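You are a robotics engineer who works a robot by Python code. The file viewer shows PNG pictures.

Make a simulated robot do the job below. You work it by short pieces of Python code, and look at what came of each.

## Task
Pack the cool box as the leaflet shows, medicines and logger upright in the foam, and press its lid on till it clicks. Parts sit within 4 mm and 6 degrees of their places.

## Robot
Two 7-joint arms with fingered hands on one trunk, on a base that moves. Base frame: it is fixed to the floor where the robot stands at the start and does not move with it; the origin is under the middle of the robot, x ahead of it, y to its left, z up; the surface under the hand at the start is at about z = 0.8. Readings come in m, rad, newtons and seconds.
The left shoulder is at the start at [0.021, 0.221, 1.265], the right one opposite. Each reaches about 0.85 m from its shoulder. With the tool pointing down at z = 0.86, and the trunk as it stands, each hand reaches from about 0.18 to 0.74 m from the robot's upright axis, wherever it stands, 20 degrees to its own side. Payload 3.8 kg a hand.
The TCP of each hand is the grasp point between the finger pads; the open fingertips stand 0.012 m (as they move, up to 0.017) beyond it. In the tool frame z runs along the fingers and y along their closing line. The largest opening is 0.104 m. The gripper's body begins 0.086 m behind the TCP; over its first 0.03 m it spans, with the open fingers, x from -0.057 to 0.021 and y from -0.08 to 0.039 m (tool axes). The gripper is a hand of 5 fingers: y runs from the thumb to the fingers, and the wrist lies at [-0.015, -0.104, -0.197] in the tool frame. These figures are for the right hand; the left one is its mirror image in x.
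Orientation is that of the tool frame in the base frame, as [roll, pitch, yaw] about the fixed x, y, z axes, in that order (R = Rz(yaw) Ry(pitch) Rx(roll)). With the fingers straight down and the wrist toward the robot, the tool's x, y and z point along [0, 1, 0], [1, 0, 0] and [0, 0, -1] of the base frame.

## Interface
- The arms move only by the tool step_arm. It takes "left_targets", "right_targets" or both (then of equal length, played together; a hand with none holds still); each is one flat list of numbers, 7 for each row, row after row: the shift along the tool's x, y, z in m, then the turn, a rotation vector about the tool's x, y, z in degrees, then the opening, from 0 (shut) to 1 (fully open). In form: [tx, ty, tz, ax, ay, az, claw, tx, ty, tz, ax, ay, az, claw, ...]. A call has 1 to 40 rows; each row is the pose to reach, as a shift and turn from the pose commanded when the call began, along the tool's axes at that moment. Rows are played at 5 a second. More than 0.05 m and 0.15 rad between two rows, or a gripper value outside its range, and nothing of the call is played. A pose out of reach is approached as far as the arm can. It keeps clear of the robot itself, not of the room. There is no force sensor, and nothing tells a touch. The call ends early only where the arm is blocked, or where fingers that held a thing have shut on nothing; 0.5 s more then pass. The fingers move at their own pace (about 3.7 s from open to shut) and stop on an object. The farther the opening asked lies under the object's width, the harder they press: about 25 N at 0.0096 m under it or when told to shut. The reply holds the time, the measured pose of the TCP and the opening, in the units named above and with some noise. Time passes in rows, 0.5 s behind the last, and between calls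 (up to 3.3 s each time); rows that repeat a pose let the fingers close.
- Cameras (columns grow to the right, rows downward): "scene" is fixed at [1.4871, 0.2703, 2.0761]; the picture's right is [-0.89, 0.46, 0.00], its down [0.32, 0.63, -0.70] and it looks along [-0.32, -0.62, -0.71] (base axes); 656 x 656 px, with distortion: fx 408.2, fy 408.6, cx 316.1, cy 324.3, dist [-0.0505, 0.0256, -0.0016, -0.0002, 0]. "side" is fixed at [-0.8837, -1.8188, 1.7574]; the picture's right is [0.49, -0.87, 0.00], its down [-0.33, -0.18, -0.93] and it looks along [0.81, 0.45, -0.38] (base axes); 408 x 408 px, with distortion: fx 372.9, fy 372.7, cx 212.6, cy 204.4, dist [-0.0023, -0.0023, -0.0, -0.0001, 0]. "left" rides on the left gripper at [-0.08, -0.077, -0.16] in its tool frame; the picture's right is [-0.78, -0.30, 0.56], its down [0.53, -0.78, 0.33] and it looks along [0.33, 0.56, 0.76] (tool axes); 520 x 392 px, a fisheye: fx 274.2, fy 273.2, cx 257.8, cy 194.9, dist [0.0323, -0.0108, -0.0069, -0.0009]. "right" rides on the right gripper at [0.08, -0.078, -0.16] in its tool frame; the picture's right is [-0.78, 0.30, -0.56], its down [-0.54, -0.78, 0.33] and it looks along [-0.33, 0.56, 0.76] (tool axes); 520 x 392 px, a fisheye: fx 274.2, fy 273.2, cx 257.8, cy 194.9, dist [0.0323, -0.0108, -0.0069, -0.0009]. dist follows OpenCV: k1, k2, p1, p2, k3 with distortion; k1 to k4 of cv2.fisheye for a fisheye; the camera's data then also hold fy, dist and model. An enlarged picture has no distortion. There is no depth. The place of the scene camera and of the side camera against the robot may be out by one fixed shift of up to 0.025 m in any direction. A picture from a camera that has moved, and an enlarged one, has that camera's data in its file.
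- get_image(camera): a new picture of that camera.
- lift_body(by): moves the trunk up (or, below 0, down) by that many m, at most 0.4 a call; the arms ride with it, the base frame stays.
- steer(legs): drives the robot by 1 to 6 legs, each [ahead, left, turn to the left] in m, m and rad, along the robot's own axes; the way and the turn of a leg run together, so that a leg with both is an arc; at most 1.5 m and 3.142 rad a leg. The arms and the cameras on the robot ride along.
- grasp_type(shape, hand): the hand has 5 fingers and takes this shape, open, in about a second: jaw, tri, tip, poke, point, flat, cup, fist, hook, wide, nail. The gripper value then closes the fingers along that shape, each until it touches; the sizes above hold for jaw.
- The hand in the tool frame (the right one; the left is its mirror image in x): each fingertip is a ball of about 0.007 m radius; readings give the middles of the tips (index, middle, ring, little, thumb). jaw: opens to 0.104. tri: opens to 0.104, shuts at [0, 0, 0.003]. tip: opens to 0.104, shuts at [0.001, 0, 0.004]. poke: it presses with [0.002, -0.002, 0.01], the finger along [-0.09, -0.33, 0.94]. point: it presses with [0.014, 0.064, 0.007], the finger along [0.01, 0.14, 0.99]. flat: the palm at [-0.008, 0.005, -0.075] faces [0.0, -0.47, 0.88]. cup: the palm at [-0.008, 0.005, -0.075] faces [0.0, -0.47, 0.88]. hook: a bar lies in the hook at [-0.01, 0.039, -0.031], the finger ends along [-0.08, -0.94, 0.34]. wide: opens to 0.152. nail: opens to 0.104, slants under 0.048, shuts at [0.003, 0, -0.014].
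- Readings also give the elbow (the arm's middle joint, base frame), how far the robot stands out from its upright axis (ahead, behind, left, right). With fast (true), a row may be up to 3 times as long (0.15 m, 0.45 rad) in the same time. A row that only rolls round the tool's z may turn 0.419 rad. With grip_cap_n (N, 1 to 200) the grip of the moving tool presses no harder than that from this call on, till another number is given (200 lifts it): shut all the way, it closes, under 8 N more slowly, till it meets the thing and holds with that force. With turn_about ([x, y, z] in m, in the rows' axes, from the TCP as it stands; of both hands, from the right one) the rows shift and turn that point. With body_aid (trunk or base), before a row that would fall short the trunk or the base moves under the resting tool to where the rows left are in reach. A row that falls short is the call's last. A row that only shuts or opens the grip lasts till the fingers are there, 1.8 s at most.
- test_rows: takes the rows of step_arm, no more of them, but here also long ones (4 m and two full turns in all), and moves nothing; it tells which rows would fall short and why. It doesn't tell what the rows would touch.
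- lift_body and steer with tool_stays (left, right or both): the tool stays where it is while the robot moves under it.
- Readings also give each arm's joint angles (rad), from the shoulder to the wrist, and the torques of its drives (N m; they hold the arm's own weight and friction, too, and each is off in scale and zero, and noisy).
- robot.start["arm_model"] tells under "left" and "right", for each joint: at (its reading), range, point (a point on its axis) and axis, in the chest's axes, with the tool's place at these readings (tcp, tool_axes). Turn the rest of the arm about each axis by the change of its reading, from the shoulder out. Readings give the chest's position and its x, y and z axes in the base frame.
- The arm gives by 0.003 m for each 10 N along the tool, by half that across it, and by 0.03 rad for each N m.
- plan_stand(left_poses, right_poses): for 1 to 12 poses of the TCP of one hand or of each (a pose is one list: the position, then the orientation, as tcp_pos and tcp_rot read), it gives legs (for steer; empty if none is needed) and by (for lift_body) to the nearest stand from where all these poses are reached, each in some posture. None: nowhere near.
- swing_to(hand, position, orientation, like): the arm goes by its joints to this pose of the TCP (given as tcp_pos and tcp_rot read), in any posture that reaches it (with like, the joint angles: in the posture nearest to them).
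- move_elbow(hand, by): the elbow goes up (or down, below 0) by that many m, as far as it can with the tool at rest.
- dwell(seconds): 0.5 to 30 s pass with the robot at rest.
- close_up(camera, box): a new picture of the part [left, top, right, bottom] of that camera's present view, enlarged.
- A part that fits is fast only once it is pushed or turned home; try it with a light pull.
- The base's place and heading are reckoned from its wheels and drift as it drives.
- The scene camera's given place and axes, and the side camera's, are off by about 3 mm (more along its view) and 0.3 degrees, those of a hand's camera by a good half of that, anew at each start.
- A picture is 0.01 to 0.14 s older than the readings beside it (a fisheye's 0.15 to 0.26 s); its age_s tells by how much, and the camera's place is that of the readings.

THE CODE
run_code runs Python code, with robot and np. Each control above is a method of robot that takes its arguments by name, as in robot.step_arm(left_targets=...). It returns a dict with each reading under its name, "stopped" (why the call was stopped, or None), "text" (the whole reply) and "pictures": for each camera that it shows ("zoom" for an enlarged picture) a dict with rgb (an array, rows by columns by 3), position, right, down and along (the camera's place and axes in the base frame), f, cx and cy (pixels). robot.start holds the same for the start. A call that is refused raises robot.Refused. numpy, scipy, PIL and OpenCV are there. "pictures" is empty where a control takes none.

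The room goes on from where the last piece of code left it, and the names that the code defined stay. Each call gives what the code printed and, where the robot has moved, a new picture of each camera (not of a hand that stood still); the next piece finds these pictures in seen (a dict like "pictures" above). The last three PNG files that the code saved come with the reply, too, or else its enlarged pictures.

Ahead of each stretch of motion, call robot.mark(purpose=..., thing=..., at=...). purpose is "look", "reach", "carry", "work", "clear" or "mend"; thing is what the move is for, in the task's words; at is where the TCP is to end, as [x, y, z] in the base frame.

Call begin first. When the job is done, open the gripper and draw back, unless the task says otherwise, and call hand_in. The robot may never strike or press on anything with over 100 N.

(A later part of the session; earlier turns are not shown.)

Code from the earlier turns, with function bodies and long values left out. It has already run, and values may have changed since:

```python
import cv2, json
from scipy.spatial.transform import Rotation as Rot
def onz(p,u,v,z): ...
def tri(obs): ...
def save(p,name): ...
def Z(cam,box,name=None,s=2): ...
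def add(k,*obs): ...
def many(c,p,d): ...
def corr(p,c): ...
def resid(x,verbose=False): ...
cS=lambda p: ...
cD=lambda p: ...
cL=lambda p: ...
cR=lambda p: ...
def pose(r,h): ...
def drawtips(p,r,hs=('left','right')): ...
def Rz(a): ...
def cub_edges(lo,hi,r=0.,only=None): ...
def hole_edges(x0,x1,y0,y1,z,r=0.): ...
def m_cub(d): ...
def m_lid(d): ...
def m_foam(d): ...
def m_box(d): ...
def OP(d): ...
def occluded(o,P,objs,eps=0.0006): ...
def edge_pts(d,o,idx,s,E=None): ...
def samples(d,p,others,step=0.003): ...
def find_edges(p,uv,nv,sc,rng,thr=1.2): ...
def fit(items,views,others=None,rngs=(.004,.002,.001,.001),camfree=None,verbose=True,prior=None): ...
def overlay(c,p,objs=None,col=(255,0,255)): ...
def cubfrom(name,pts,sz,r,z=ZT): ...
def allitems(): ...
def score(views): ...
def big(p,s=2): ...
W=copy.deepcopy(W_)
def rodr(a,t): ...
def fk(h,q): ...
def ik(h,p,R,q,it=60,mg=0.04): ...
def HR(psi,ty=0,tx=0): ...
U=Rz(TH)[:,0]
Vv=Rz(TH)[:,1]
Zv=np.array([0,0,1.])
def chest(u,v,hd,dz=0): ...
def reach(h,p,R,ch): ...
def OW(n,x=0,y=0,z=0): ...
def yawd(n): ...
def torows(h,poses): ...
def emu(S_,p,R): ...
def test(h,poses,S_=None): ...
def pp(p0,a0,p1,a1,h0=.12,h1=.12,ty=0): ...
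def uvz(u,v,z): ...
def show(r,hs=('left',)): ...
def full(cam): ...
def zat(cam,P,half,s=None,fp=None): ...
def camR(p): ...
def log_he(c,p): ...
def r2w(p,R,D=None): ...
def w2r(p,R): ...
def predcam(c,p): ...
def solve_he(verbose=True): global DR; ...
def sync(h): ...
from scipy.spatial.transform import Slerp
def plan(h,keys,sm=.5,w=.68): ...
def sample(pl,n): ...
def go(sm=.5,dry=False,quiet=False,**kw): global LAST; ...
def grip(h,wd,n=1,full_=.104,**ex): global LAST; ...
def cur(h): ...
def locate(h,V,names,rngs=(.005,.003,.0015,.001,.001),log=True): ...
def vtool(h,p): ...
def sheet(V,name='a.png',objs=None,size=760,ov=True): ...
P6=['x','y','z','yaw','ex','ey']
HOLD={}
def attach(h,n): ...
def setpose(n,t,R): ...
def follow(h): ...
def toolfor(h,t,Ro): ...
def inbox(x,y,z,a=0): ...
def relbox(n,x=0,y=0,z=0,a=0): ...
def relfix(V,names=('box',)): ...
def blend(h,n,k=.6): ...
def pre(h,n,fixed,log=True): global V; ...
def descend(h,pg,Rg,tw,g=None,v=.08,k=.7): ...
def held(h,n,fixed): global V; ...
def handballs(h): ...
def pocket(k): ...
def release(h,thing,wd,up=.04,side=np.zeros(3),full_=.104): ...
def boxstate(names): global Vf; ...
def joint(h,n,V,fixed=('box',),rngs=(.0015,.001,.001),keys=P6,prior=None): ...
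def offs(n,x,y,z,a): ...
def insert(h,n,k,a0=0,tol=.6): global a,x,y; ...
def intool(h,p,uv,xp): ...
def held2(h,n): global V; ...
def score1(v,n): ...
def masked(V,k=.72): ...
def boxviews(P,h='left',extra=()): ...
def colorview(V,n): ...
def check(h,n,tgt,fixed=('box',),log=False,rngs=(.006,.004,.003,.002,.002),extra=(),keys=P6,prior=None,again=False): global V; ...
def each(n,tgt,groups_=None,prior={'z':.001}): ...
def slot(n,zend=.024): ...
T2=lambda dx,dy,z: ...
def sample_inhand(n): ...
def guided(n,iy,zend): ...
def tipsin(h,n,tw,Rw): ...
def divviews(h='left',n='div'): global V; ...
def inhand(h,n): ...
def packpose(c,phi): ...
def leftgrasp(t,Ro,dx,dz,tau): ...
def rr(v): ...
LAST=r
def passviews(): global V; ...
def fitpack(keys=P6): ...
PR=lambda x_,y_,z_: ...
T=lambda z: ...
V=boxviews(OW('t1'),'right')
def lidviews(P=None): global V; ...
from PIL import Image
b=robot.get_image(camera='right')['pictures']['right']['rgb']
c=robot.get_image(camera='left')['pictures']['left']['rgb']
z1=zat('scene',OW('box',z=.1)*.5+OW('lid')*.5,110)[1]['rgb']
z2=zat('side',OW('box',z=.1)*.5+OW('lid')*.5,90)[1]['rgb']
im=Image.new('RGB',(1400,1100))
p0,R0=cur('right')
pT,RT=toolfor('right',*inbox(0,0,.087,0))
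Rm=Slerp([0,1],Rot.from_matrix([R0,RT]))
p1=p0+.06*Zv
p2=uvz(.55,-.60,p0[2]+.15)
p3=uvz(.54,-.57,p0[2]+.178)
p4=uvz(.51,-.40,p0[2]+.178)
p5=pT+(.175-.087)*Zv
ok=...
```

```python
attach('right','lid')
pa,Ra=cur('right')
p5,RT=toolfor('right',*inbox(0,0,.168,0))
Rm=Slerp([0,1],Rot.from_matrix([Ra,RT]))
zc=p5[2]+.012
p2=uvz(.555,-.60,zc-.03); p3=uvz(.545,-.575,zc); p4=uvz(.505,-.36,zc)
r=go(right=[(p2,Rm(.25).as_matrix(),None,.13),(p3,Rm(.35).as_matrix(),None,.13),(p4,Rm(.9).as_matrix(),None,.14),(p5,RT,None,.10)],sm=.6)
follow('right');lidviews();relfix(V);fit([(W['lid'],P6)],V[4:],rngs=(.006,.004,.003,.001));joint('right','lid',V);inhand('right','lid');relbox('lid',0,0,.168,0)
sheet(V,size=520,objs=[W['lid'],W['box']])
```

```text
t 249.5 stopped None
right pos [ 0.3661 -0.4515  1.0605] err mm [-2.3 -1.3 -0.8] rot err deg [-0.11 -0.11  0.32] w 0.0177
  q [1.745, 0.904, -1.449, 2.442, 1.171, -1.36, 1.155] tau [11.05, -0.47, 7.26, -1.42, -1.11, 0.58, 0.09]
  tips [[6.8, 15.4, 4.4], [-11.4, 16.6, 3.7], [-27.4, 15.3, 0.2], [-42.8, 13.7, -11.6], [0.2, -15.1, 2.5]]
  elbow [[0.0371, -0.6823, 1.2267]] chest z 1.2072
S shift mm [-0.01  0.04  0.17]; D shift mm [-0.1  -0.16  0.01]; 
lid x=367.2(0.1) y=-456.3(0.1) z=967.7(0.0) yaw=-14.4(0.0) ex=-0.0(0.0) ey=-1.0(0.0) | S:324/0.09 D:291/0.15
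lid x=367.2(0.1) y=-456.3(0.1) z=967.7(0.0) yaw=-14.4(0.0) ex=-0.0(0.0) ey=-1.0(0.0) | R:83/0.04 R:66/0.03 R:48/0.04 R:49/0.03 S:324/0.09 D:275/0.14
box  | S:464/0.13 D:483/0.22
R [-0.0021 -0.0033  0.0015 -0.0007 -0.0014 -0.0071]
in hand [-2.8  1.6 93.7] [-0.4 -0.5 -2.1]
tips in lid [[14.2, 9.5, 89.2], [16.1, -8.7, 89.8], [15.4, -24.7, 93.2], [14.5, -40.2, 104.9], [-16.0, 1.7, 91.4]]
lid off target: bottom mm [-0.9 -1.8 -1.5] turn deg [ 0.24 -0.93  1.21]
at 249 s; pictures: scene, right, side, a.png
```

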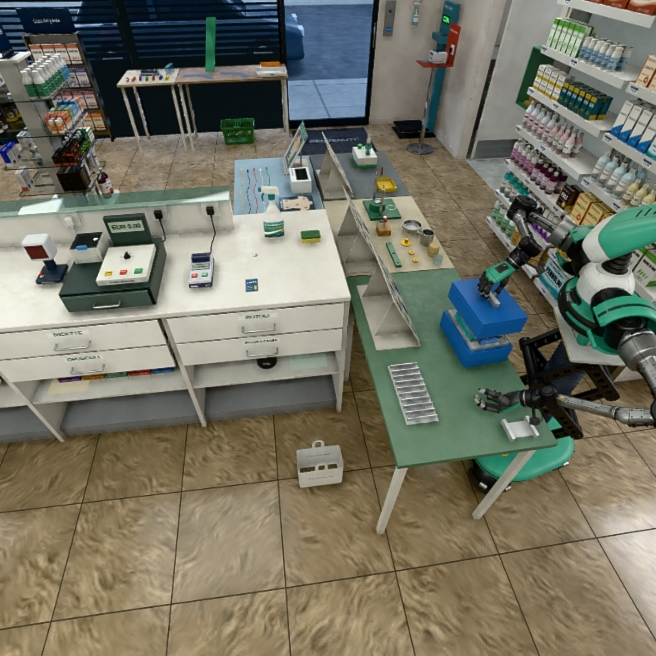

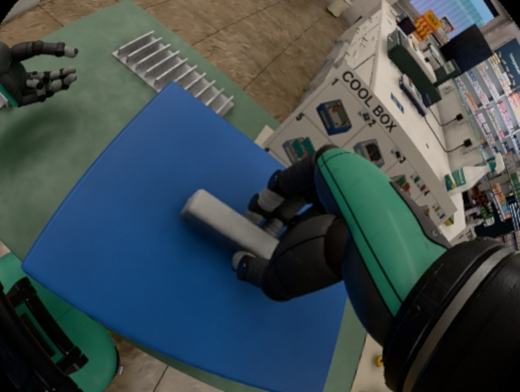

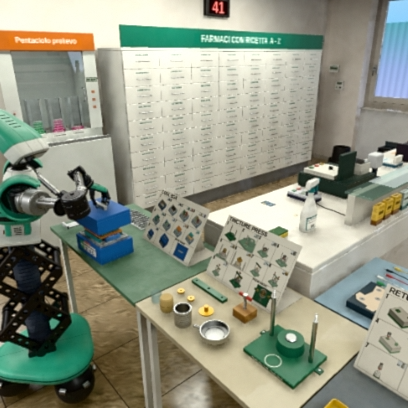

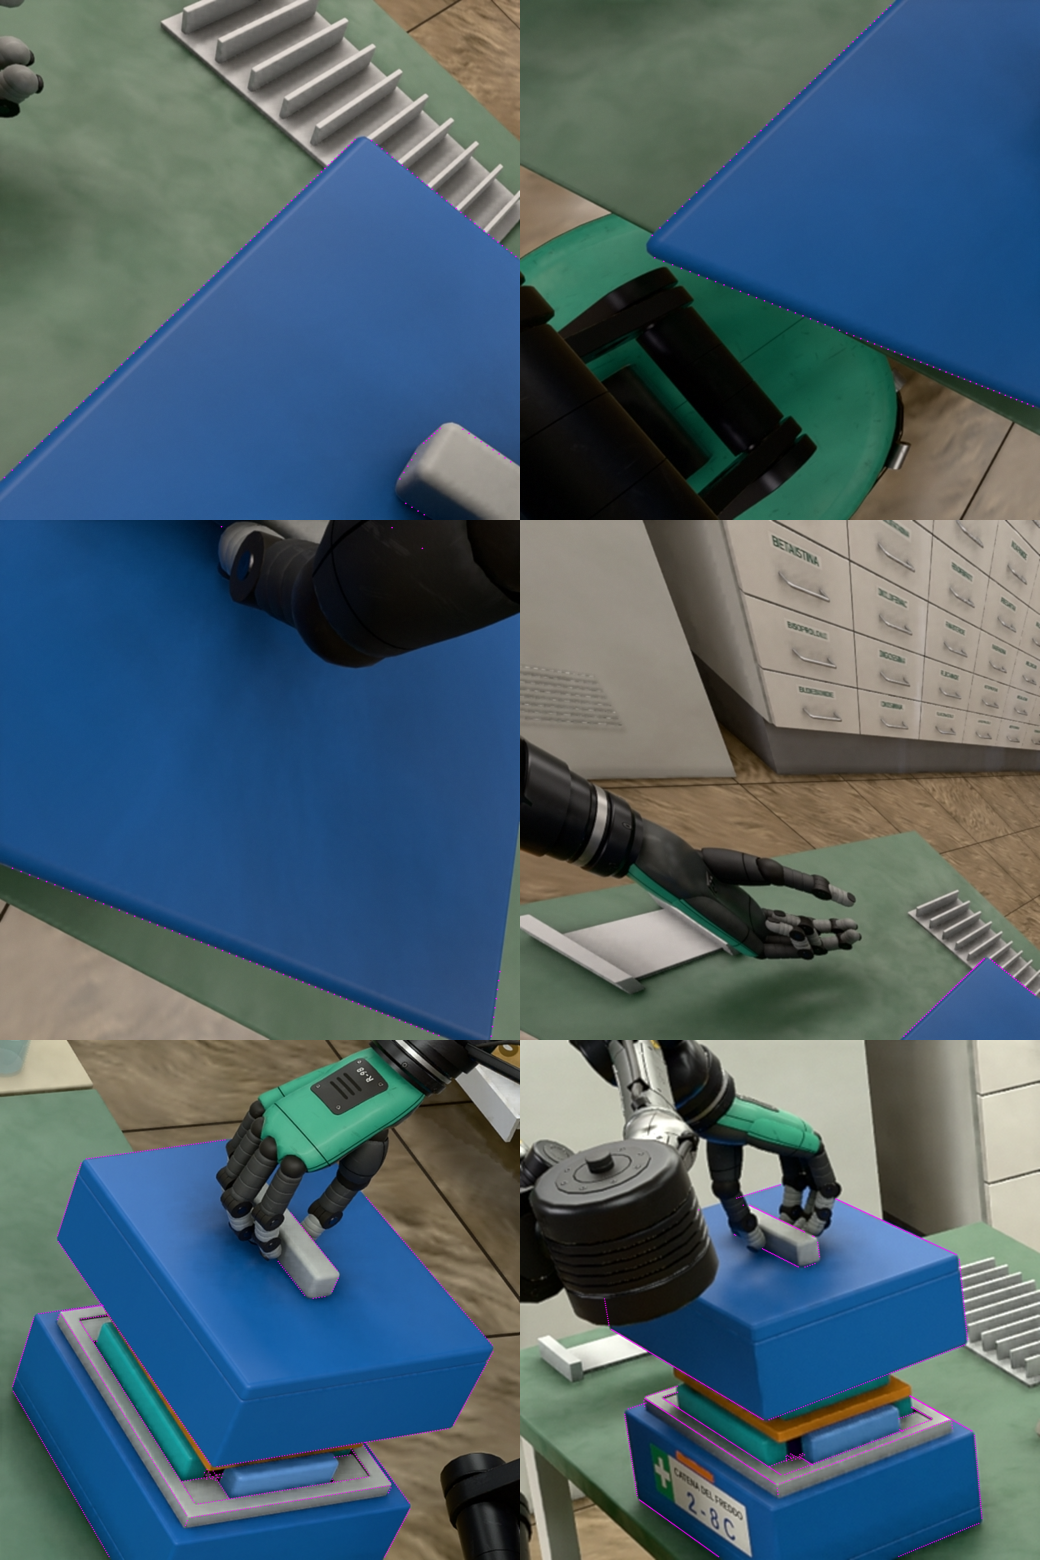

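```python
blend('right','lid',.8)
pT,RT=toolfor('right',*inbox(0,0,.106,0))
r=go(right=[(pT,RT,None,.06)],sm=.5)
def lidcheck(z,rngs=(.004,.003,.001)):
    follow('right');lidviews();relfix(V);fit([(W['lid'],P6)],V[4:],rngs=rngs,verbose=False);joint('right','lid',V);inhand('right','lid');relbox('lid',0,0,z,0);print('corner offs',offs('lid',0,0,z,0))
lidcheck(.106)
sheet(V[4:],size=780,objs=[W['lid'],W['box']])
```

```text
t 251.4 stopped None
right pos [ 0.37   -0.4491  1.0007] err mm [-0.7  0.   0.3] rot err deg [ 0.3  -0.26  0.15] w 0.0177
  q [1.646, 0.887, -1.583, 2.44, 0.962, -1.302, 1.227] tau [11.33, -0.42, 7.6, 0.13, -1.08, 0.45, 0.08]
  tips [[6.8, 15.4, 4.4], [-11.4, 16.6, 3.7], [-27.4, 15.3, 0.2], [-42.8, 13.7, -11.6], [0.2, -15.1, 2.5]]
  elbow [[0.0444, -0.6867, 1.2034]] chest z 1.2073
S shift mm [-0.06 -0.03  0.13]; D shift mm [-0.06 -0.07 -0.31]; 
lid x=370.6(0.1) y=-454.0(0.1) z=907.0(0.0) yaw=-15.3(0.0) ex=0.4(0.0) ey=-0.5(0.0) | R:83/0.04 R:66/0.05 R:48/0.05 R:48/0.03 S:322/0.05 D:299/0.12
box  | S:200/0.05 D:269/0.14
R [-0.0022 -0.0027  0.0013  0.0018 -0.0024 -0.0061]
in hand [-2.9  1.8 93.6] [-0.4 -0.6 -2.1]
tips in lid [[14.2, 9.6, 89.1], [16.1, -8.6, 89.7], [15.4, -24.6, 93.1], [14.5, -40.1, 104.8], [-16.0, 1.9, 91.3]]
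lid off target: bottom mm [ 1.8  1.4 -0.2] turn deg [ 0.47 -0.34  0.27]
corner offs [2.3756 1.8667]
at 251 s; pictures: scene, right, side, a.png
```

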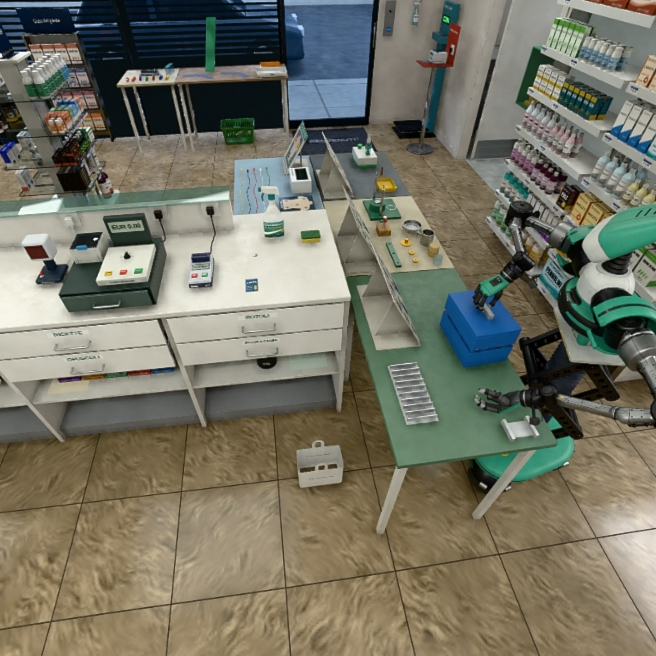

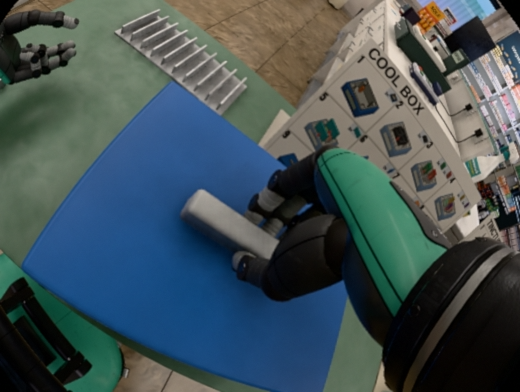

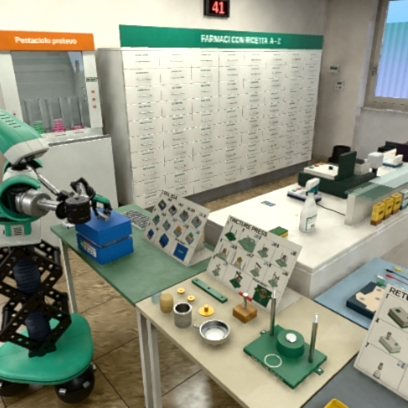

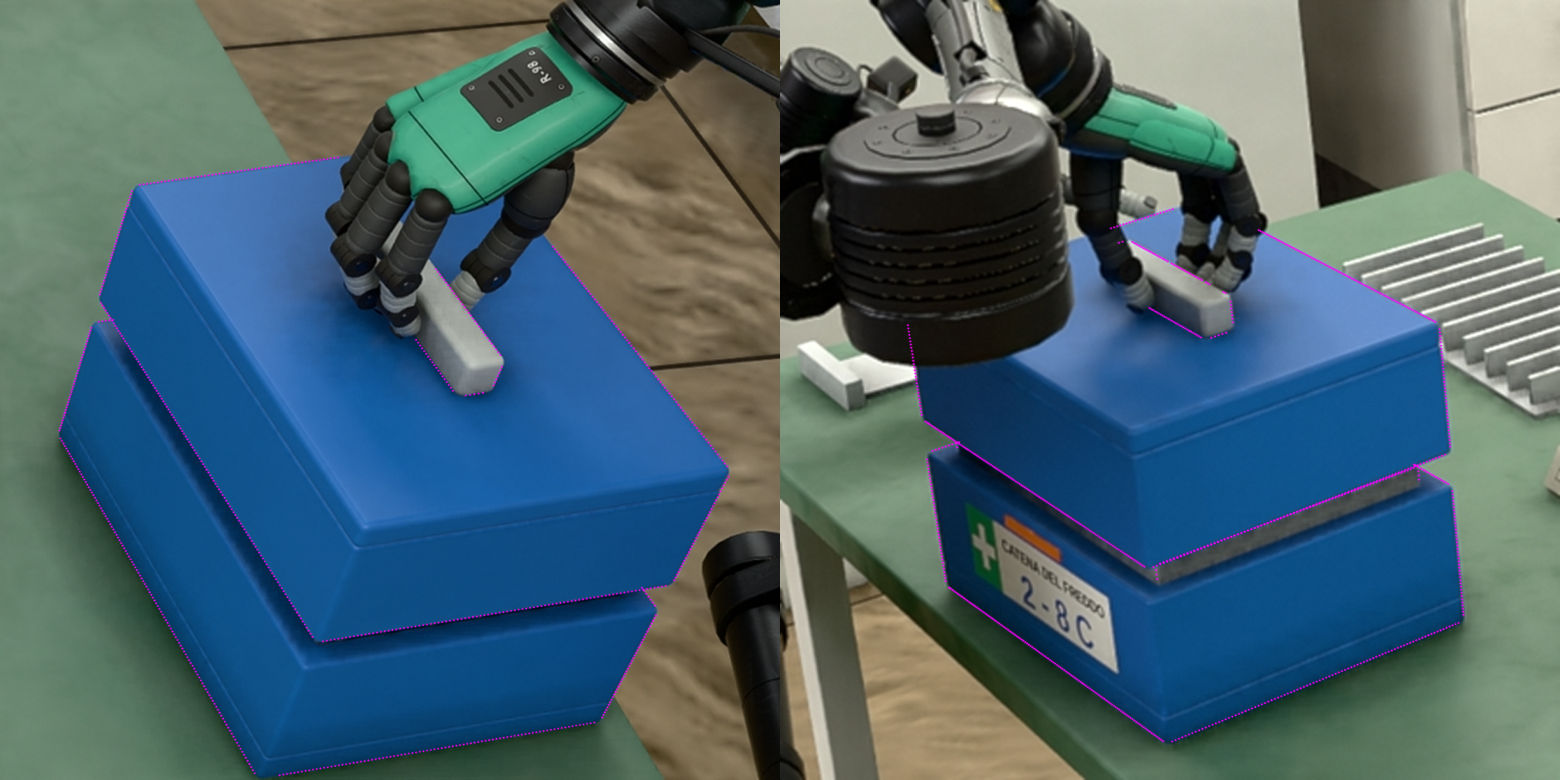

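```python
blend('right','lid',.9)
pT,RT=toolfor('right',*inbox(0,0,.1012,0))
r=go(right=[(pT,RT,None,.02)],sm=.3)
lidcheck(.1012)
```

```text
t 252.4 stopped None
right pos [ 0.3683 -0.4502  0.9963] err mm [-1.2 -0.8  0.6] rot err deg [ 0.34  0.1  -0.17] w 0.0177
  q [1.639, 0.876, -1.59, 2.438, 0.956, -1.316, 1.237] tau [11.28, 0.43, 7.71, 0.62, -1.09, 0.47, 0.09]
  tips [[6.8, 15.4, 4.4], [-11.4, 16.6, 3.7], [-27.4, 15.3, 0.2], [-42.8, 13.7, -11.6], [0.2, -15.1, 2.5]]
  elbow [[0.0452, -0.6847, 1.1987]] chest z 1.2073
S shift mm [-0.01 -0.08  0.1 ]; D shift mm [-0.06 -0.12 -0.29]; 
lid x=367.9(0.1) y=-453.7(0.1) z=902.3(0.0) yaw=-15.9(0.0) ex=0.2(0.0) ey=0.3(0.0) | R:83/0.03 R:66/0.06 R:51/0.04 R:49/0.03 S:323/0.06 D:303/0.14
box  | S:202/0.04 D:211/0.13
R [-0.0021 -0.003   0.0025 -0.0002 -0.0032 -0.0051]
in hand [-2.8  1.7 93.6] [-0.3 -0.6 -2.1]
tips in lid [[14.2, 9.6, 89.1], [16.1, -8.5, 89.7], [15.4, -24.6, 93.2], [14.5, -40.1, 104.9], [-16.0, 1.9, 91.3]]
lid off target: bottom mm [-0.9  0.9 -0.1] turn deg [ 0.13  0.31 -0.29]
corner offs [1.538  1.3758]
at 252 s; pictures: scene, right, side, 1101_zoom.png, 1103_zoom.png, 1105_zoom.png
```

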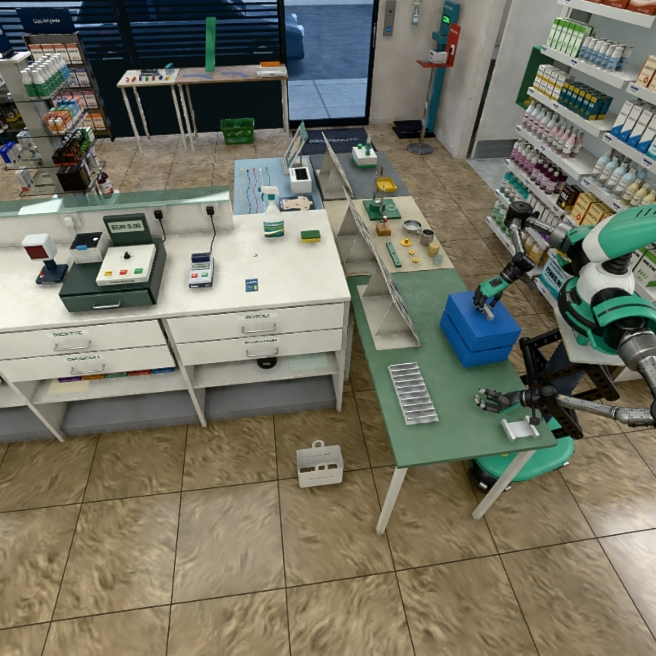

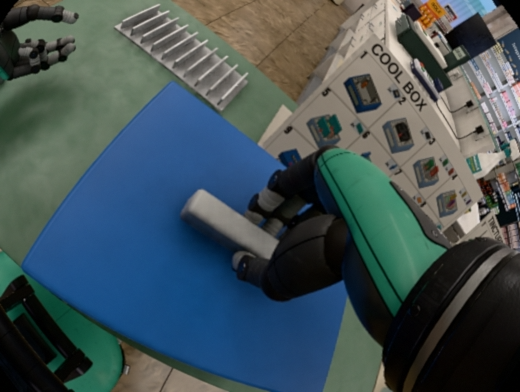

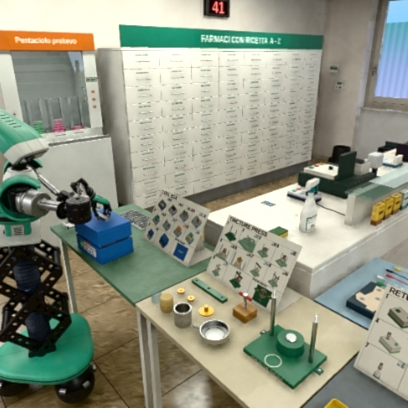

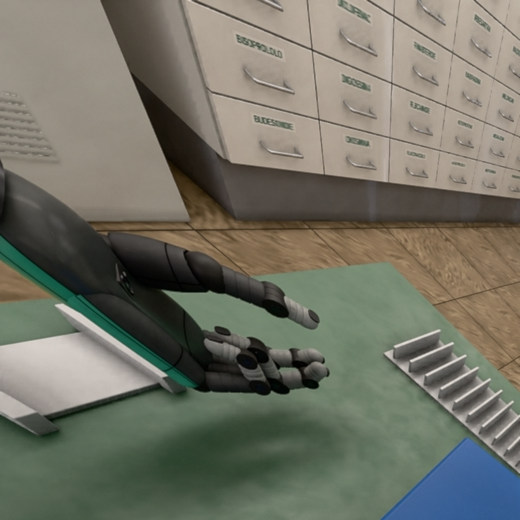

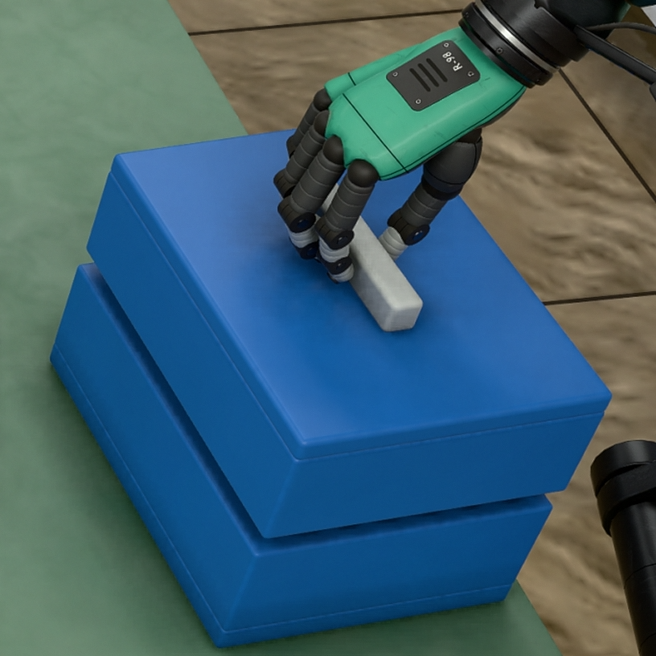

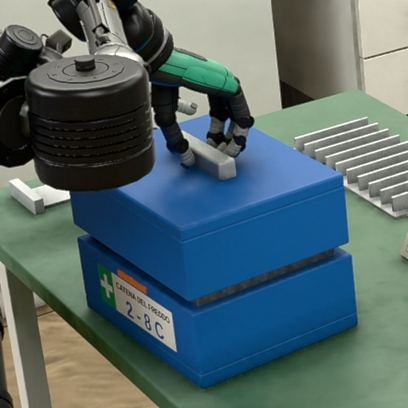

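```python
blend('right','lid',.7)
tau_free=np.array(LAST['right_joint torques'])
pA,RT=toolfor('right',*inbox(0,0,.1002,0));pT,RT=toolfor('right',*inbox(0,0,.089,0))
r=go(right=[(pA,RT,None,.008),(pT,RT,None,.015)],sm=.2)
lidcheck(.087,rngs=(.007,.005,.003,.001))
sheet(V[4:],size=780,objs=[W['lid'],W['box']])
```

```text
t 253.8 stopped None
right pos [ 0.3696 -0.4501  0.9851] err mm [-0.1 -0.2  1.5] rot err deg [ 0.04  0.16 -0.03] w 0.0177
  q [1.614, 0.878, -1.611, 2.433, 0.909, -1.302, 1.236] tau [11.41, -0.42, 7.63, 0.49, -1.11, 0.4, 0.11]
  tips [[6.8, 15.4, 4.4], [-11.4, 16.6, 3.7], [-27.4, 15.3, 0.2], [-42.8, 13.7, -11.6], [0.2, -15.1, 2.5]]
  elbow [[0.0443, -0.6854, 1.1907]] chest z 1.2073
S shift mm [ 0.11 -0.21  0.03]; D shift mm [-0.19 -0.03 -0.26]; 
lid x=368.6(0.1) y=-455.3(0.1) z=891.0(0.0) yaw=-15.4(0.0) ex=0.1(0.0) ey=0.3(0.0) | R:83/0.02 R:66/0.03 R:49/0.05 R:49/0.02 S:322/0.12 D:304/0.13
box  | S:197/0.05 D:198/0.14
R [-0.0014 -0.0018  0.0024  0.0013 -0.001  -0.0051]
in hand [-2.3  1.8 93.6] [ 0.  -0.6 -2. ]
tips in lid [[14.2, 9.7, 89.1], [16.0, -8.5, 89.8], [15.3, -24.5, 93.3], [14.4, -40.0, 105.1], [-16.1, 2.0, 91.3]]
lid off target: bottom mm [ 0.2 -0.4  2.8] turn deg [0.06 0.31 0.16]
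corner offs [0.5752 0.6999]
at 254 s; pictures: scene, right, side, a.png
```

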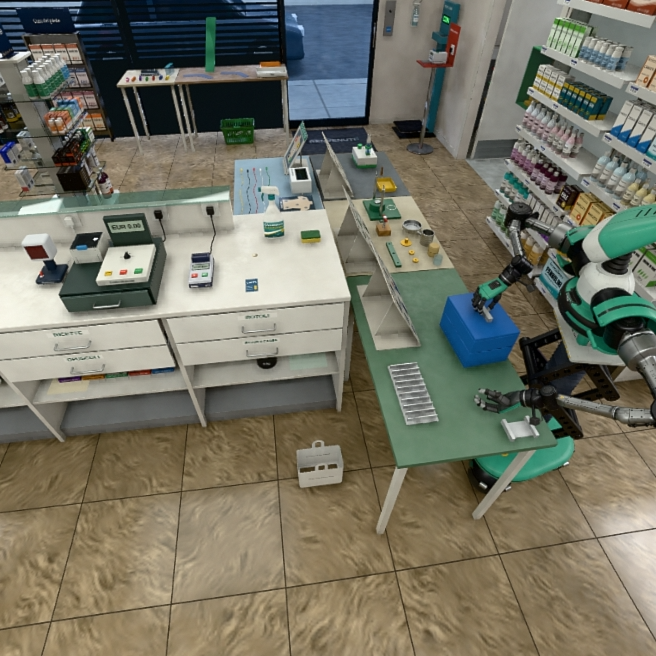

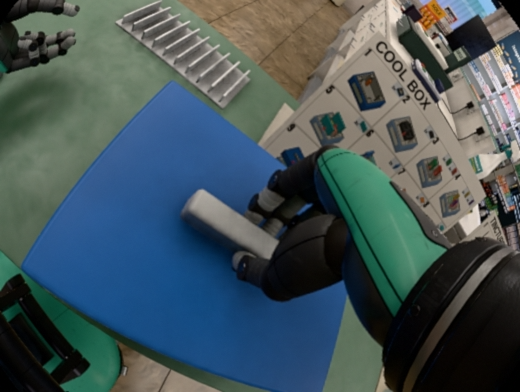

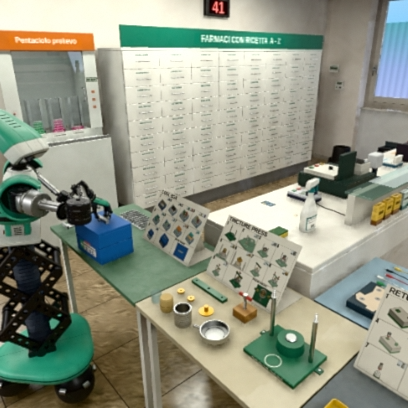

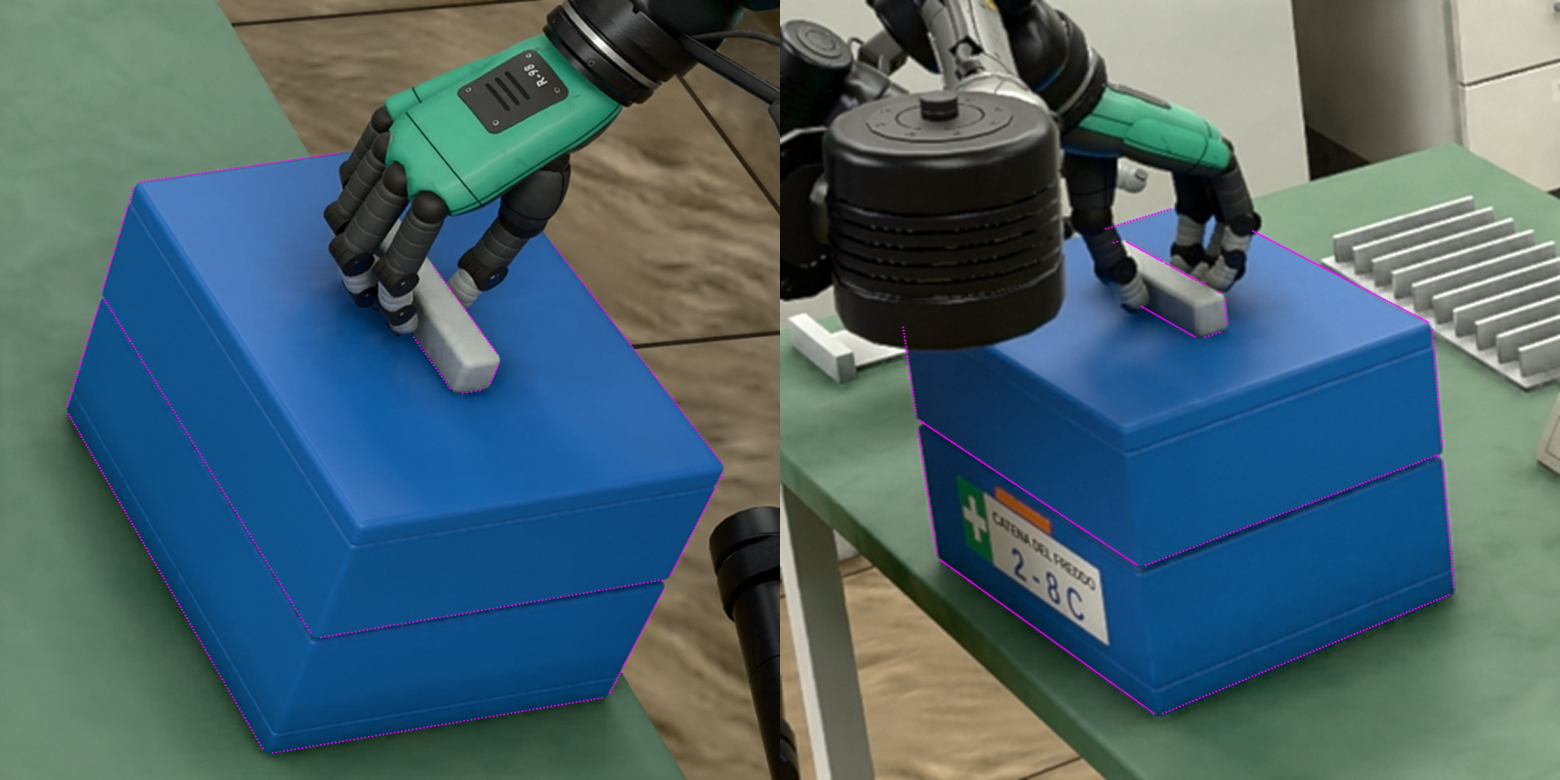

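```python
am=robot.start['arm_model']['right'];print(am)
print({k:v for k,v in LAST.items() if k not in('pictures','text')})
print(LAST['text'])
```

```text
{'at': [-0.04747, 2.55778, -0.70616, 2.11185, 0.74857, 0.18029, 1.52507], 'range': [[-1.15192, 2.96706], [-0.40143, 2.56563], [-2.56563, 2.56563], [0.03491, 2.51327], [-2.86234, 2.86234], [-2.00713, 2.00713], [-3.00197, 3.00197]], 'point': [[0.0398, -0.1519, 0.0003], [0.0398, -0.221, 0.0003], [0.0432, -0.2692, 0.0733], [0.0732, -0.3979, 0.2321], [0.1503, -0.439, 0.1668], [0.2878, -0.4793, -0.0041], [0.3227, -0.4793, -0.0467]], 'axis': [[0.0, -1.0, 0.0001], [-0.9989, 0.0, 0.0472], [0.0394, -0.5511, 0.8335], [0.6679, 0.6349, 0.3882], [0.6167, -0.1803, -0.7663], [0.7729, -0.0461, 0.6329], [0.6335, -0.0012, -0.7737]], 'slides': [False, False, False, False, False, False, False], 'tcp': [0.4002, -0.4645, -0.197], 'tool_axes': [[0.0011, 1.0, -0.0007], [0.9992, -0.001, 0.0403], [0.0403, -0.0007, -0.9992]]}
{'stopped': None, 'clock': 253.8, 'left_tcp_pos': [0.5943, -0.1904, 0.8893], 'left_tcp_rot': [-1.568, -0.001, -2.548], 'left_grip_width': 0.0323, 'left_shape': 'tri', 'left_fingertips': [[-0.0093, 0.0233, 0.0042], [0.0094, 0.0228, 0.0046], [0.0246, -0.007, -0.0556], [0.037, -0.009, -0.0611], [-0.0003, -0.0243, 0.0023]], 'left_joint angles': [1.395, 1.775, -2.18, 2.351, -0.445, -0.356, -1.518], 'left_joint torques': [5.1, 3.67, 4.18, 3.22, -0.35, 0.12, 0.08], 'left_elbow': [0.4088, 0.2154, 1.1956], 'right_tcp_pos': [0.3696, -0.4501, 0.9851], 'right_tcp_rot': [-3.125, 0.0, 1.342], 'right_grip_width': 0.0177, 'right_shape': 'wide', 'right_fingertips': [[0.0068, 0.0154, 0.0044], [-0.0114, 0.0166, 0.0037], [-0.0274, 0.0153, 0.0002], [-0.0428, 0.0137, -0.0116], [0.0002, -0.0151, 0.0025]], 'right_joint angles': [1.614, 0.878, -1.611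, 2.433, 0.909, -1.302, 1.236], 'right_joint torques': [11.41, -0.42, 7.63, 0.49, -1.11, 0.4, 0.11], 'right_elbow': [0.0443, -0.6854, 1.1907], "right joints allow a turn about the tool's z of": [1.745, -4.014], 'trunk travel left (down, up)': [-0.279, 0.178], 'robot x, y, heading': [0.1044, -0.198, -0.643], 'stands out': [0.425, 0.351, 0.583, 0.476], 'chest position': [0.1006, -0.1938, 1.2073], 'chest axes': [[0.7987, -0.5958, -0.0845], [0.598, 0.8015, 0.0], [0.0678, -0.0505, 0.9964]]}
clock: 253.8
left_tcp_pos: [0.5943, -0.1904, 0.8893]
left_tcp_rot: [-1.568, -0.001, -2.548]
left_grip_width: 0.0323
left_shape: tri
left_fingertips: [[-0.0093, 0.0233, 0.0042], [0.0094, 0.0228, 0.0046], [0.0246, -0.007, -0.0556], [0.037, -0.009, -0.0611], [-0.0003, -0.0243, 0.0023]]
left_joint angles: [1.395, 1.775, -2.18, 2.351, -0.445, -0.356, -1.518]
left_joint torques: [5.1, 3.67, 4.18, 3.22, -0.35, 0.12, 0.08]
left_elbow: [0.4088, 0.2154, 1.1956]
right_tcp_pos: [0.3696, -0.4501, 0.9851]
right_tcp_rot: [-3.125, 0.0, 1.342]
right_grip_width: 0.0177
right_shape: wide
right_fingertips: [[0.0068, 0.0154, 0.0044], [-0.0114, 0.0166, 0.0037], [-0.0274, 0.0153, 0.0002], [-0.0428, 0.0137, -0.0116], [0.0002, -0.0151, 0.0025]]
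right_joint angles: [1.614, 0.878, -1.611, 2.433, 0.909, -1.302, 1.236]
right_joint torques: [11.41, -0.42, 7.63, 0.49, -1.11, 0.4, 0.11]
right_elbow: [0.0443, -0.6854, 1.1907]
right joints allow a turn about the tool's z of: [1.745, -4.014]
trunk travel left (down, up): [-0.279, 0.178]
robot x, y, heading: [0.1044, -0.198, -0.643]
stands out: [0.425, 0.351, 0.583, 0.476]
chest position: [0.1006, -0.1938, 1.2073]
chest axes: [[0.7987, -0.5958, -0.0845], [0.598, 0.8015, 0.0], [0.0678, -0.0505, 0.9964]]
at 254 s; pictures: none, as the robot has not moved
```

```python
def jac(r,h='right'):
    am=robot.start['arm_model'][h];P=np.array(am['point']);A=np.array(am['axis']);t=np.array(am['tcp']);dq=np.array(r[h+'_joint angles'])-am['at']
    for i in range(7):
        R=Rot.from_rotvec(A[i]/np.linalg.norm(A[i])*dq[i]).as_matrix()
        t=P[i]+R@(t-P[i]);P[i+1:]=P[i]+(P[i+1:]-P[i])@R.T;A[i+1:]=A[i+1:]@R.T
    C=np.array(r['chest axes']).T
    return np.cross(A,t-P)@C.T, A@C.T, C@t+r['chest position']
def fest(r,t0,h='right'):
    J,_,_=jac(r,h);w=np.array([1/.8,1/.8,1/.5,1/.5,1/.15,1/.15,1/.1])
    return np.linalg.lstsq(J*w[:,None],(np.array(r[h+'_joint torques'])-t0)*w,rcond=None)[0].round(1)
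print(jac(LAST))
tau_free=np.array(LAST['right_joint torques'])
blend('right','lid',.6)
pS,RS=toolfor('right',*inbox(0,0,.087,0))
robot.mark(purpose='work',thing='lid',at=pS.tolist())
r=go(right=[(pS-.009*Zv,RS,None,.012)],sm=.2)
print('force by hand on lid',fest(r,tau_free))
setpose('lid',*inbox(0,0,.088,0))
def lidcheck2(rngs=(.003,.002,.001)):
    lidviews();relfix(V);fit([(W['lid'],P6)],V[4:],rngs=rngs,verbose=False);joint('right','lid',V);inhand('right','lid');relbox('lid',0,0,.087,0)
lidcheck2()
sheet(V[4:],size=780,ov=False)
```

```text
(array([[ 0.1761, -0.1313,  0.3301],
       [-0.0616, -0.3768, -0.0072],
       [ 0.2178,  0.0016,  0.3664],
       [-0.2283,  0.3398,  0.0243],
       [-0.1579,  0.1184, -0.0861],
       [ 0.1029,  0.1897,  0.045 ],
       [ 0.0198,  0.0316,  0.0089]]), array([[-0.598 , -0.8015,  0.0001],
       [-0.0331,  0.0245, -0.9991],
       [ 0.0514, -0.9983, -0.0262],
       [ 0.0731, -0.0223,  0.997 ],
       [ 0.6092,  0.7926, -0.0269],
       [ 0.668 , -0.4944,  0.5563],
       [ 0.574 , -0.1336, -0.8078]]), array([ 0.3701, -0.451 ,  0.9846]))
t 255.2 stopped None
right pos [ 0.3694 -0.4495  0.9816] err mm [0.1 0.  9.5] rot err deg [ 0.02 -0.36  0.12] w 0.0192
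  q [1.602, 0.878, -1.618, 2.436, 0.881, -1.297, 1.241] tau [5.25, 0.26, 1.28, 0.11, 0.49, -0.43, -0.02]
  tips [[5.9, 15.6, 3.6], [-11.4, 16.6, 3.7], [-27.4, 15.3, 0.2], [-42.8, 13.7, -11.6], [-0.1, -14.2, 2.4]]
  elbow [[0.0445, -0.6823, 1.1909]] chest z 1.2078
force by hand on lid [ -0.5  -0.1 -17.3]
S shift mm [ 0.1  -0.21  0.03]; D shift mm [-0.18 -0.01 -0.3 ]; 
lid x=368.8(0.1) y=-454.5(0.1) z=889.3(0.1) yaw=-15.4(0.0) ex=-0.2(0.0) ey=0.0(0.1) | R:82/0.02 R:66/0.03 R:48/0.10 R:49/0.02 S:315/0.08 D:296/0.16
box  | S:196/0.05 D:197/0.13
R [-0.0007 -0.001   0.0016 -0.0021  0.0031 -0.009 ]
in hand [-2.8  1.1 92.6] [-0.1 -0.3 -2. ]
tips in lid [[14.7, 9.1, 88.9], [16.3, -8.2, 88.8], [15.5, -24.2, 92.2], [14.6, -39.7, 104.0], [-14.9, 2.0, 90.2]]
lid off target: bottom mm [0.2 0.4 1.1] turn deg [-0.21 -0.01  0.16]
at 255 s; pictures: scene, right, left, side, a.png
```

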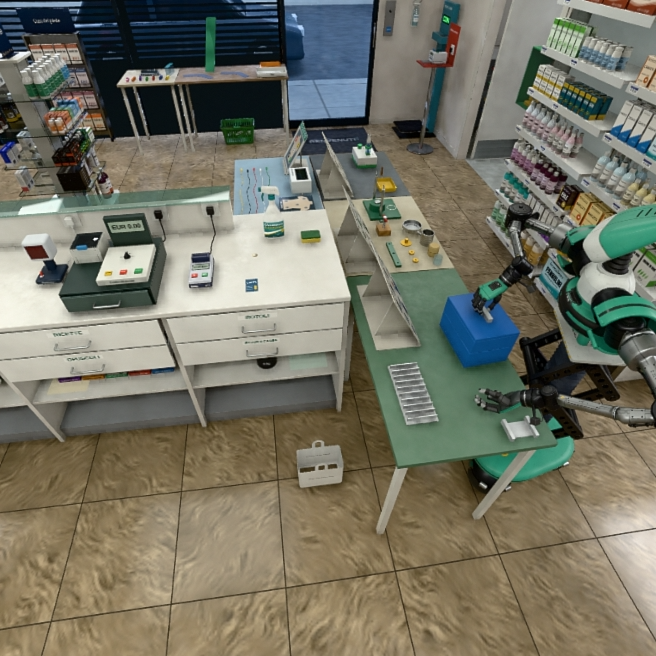

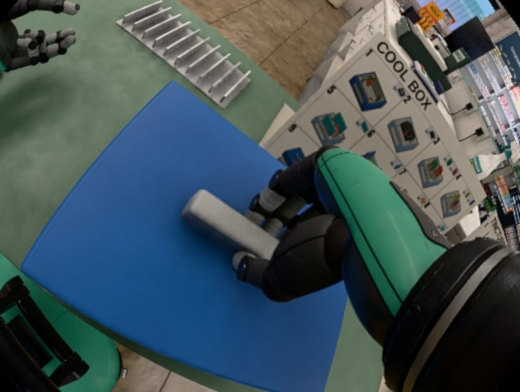

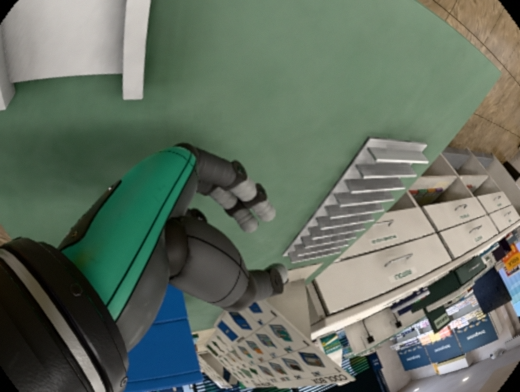

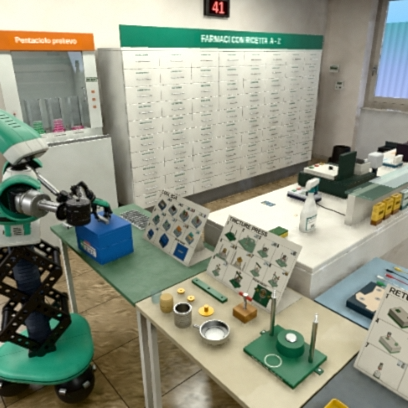

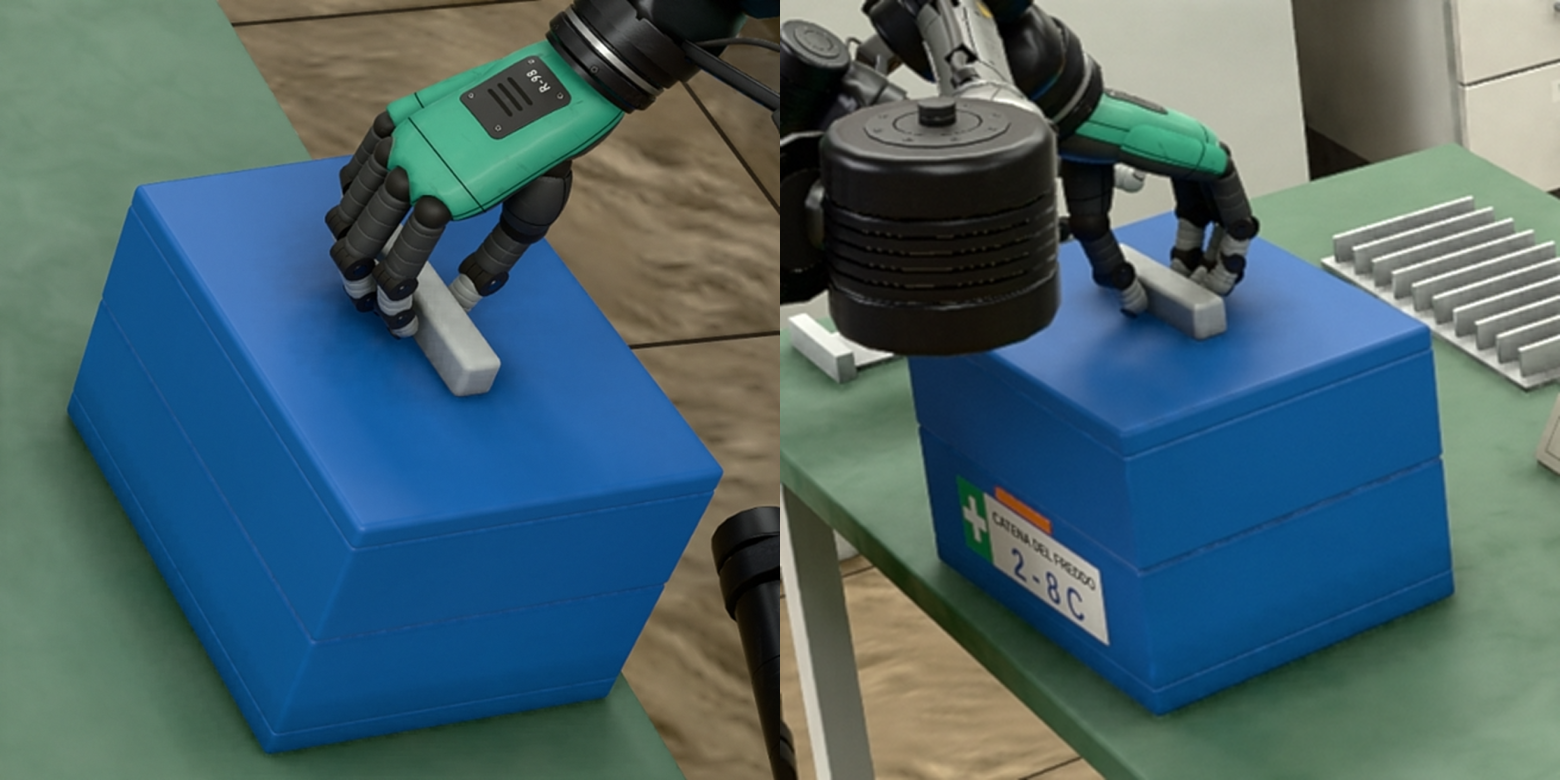

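```python
def seam():
    a=zat('side',OW('box',-.0948,-.1246,.087),16,s=2)[1]['rgb']
    b=Z('left',[120,310,200,390])['rgb']
    c=zat('scene',OW('box',.0948,.1246,.087),16,s=2)[1]['rgb']
    return np.hstack([cv2.resize(x,(520,520),interpolation=cv2.INTER_AREA) for x in(a,b,c)])
s0=seam()
r=go(right=[(pS-.017*Zv,RS,None,.012)],sm=.2)
print('force by hand on lid',fest(r,tau_free))
lidcheck2(rngs=(.002,.001))
s1=seam()
save(np.vstack([s0,s1]),'a.png')
```

```text
t 256.5 stopped None
right pos [ 0.3697 -0.4495  0.9813] err mm [ 0.4  0.  17.2] rot err deg [ 0.01 -0.65  0.12] w 0.0205
  q [1.595, 0.878, -1.616, 2.433, 0.874, -1.292, 1.241] tau [-0.92, -1.09, -4.14, -1.16, 1.69, -0.32, -0.14]
  tips [[5.9, 15.6, 3.6], [-11.2, 15.2, 3.2], [-27.4, 15.3, 0.2], [-42.8, 14.5, -13.2], [-0.1, -14.2, 2.4]]
  elbow [[0.0474, -0.6827, 1.1895]] chest z 1.2078
force by hand on lid [  4.6   2.3 -36. ]
S shift mm [ 0.1  -0.2   0.03]; D shift mm [-0.19 -0.02 -0.26]; 
lid x=368.7(0.1) y=-454.6(0.1) z=889.3(0.0) yaw=-15.4(0.0) ex=-0.2(0.0) ey=0.1(0.1) | R:82/0.03 R:65/0.03 R:47/0.09 R:49/0.03 S:314/0.08 D:296/0.16
box  | S:196/0.04 D:197/0.13
R [-0.0007 -0.0015  0.0023 -0.0012  0.0001 -0.0077]
in hand [-3.   0.4 91.9] [-0.3  0.1 -2. ]
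tips in lid [[14.7, 9.0, 88.3], [14.9, -8.2, 88.7], [15.6, -24.4, 91.6], [15.3, -39.8, 104.9], [-14.8, 1.9, 89.5]]
lid off target: bottom mm [0.2 0.3 1.1] turn deg [-0.21  0.01  0.15]
at 257 s; pictures: scene, left, side, a.png
```

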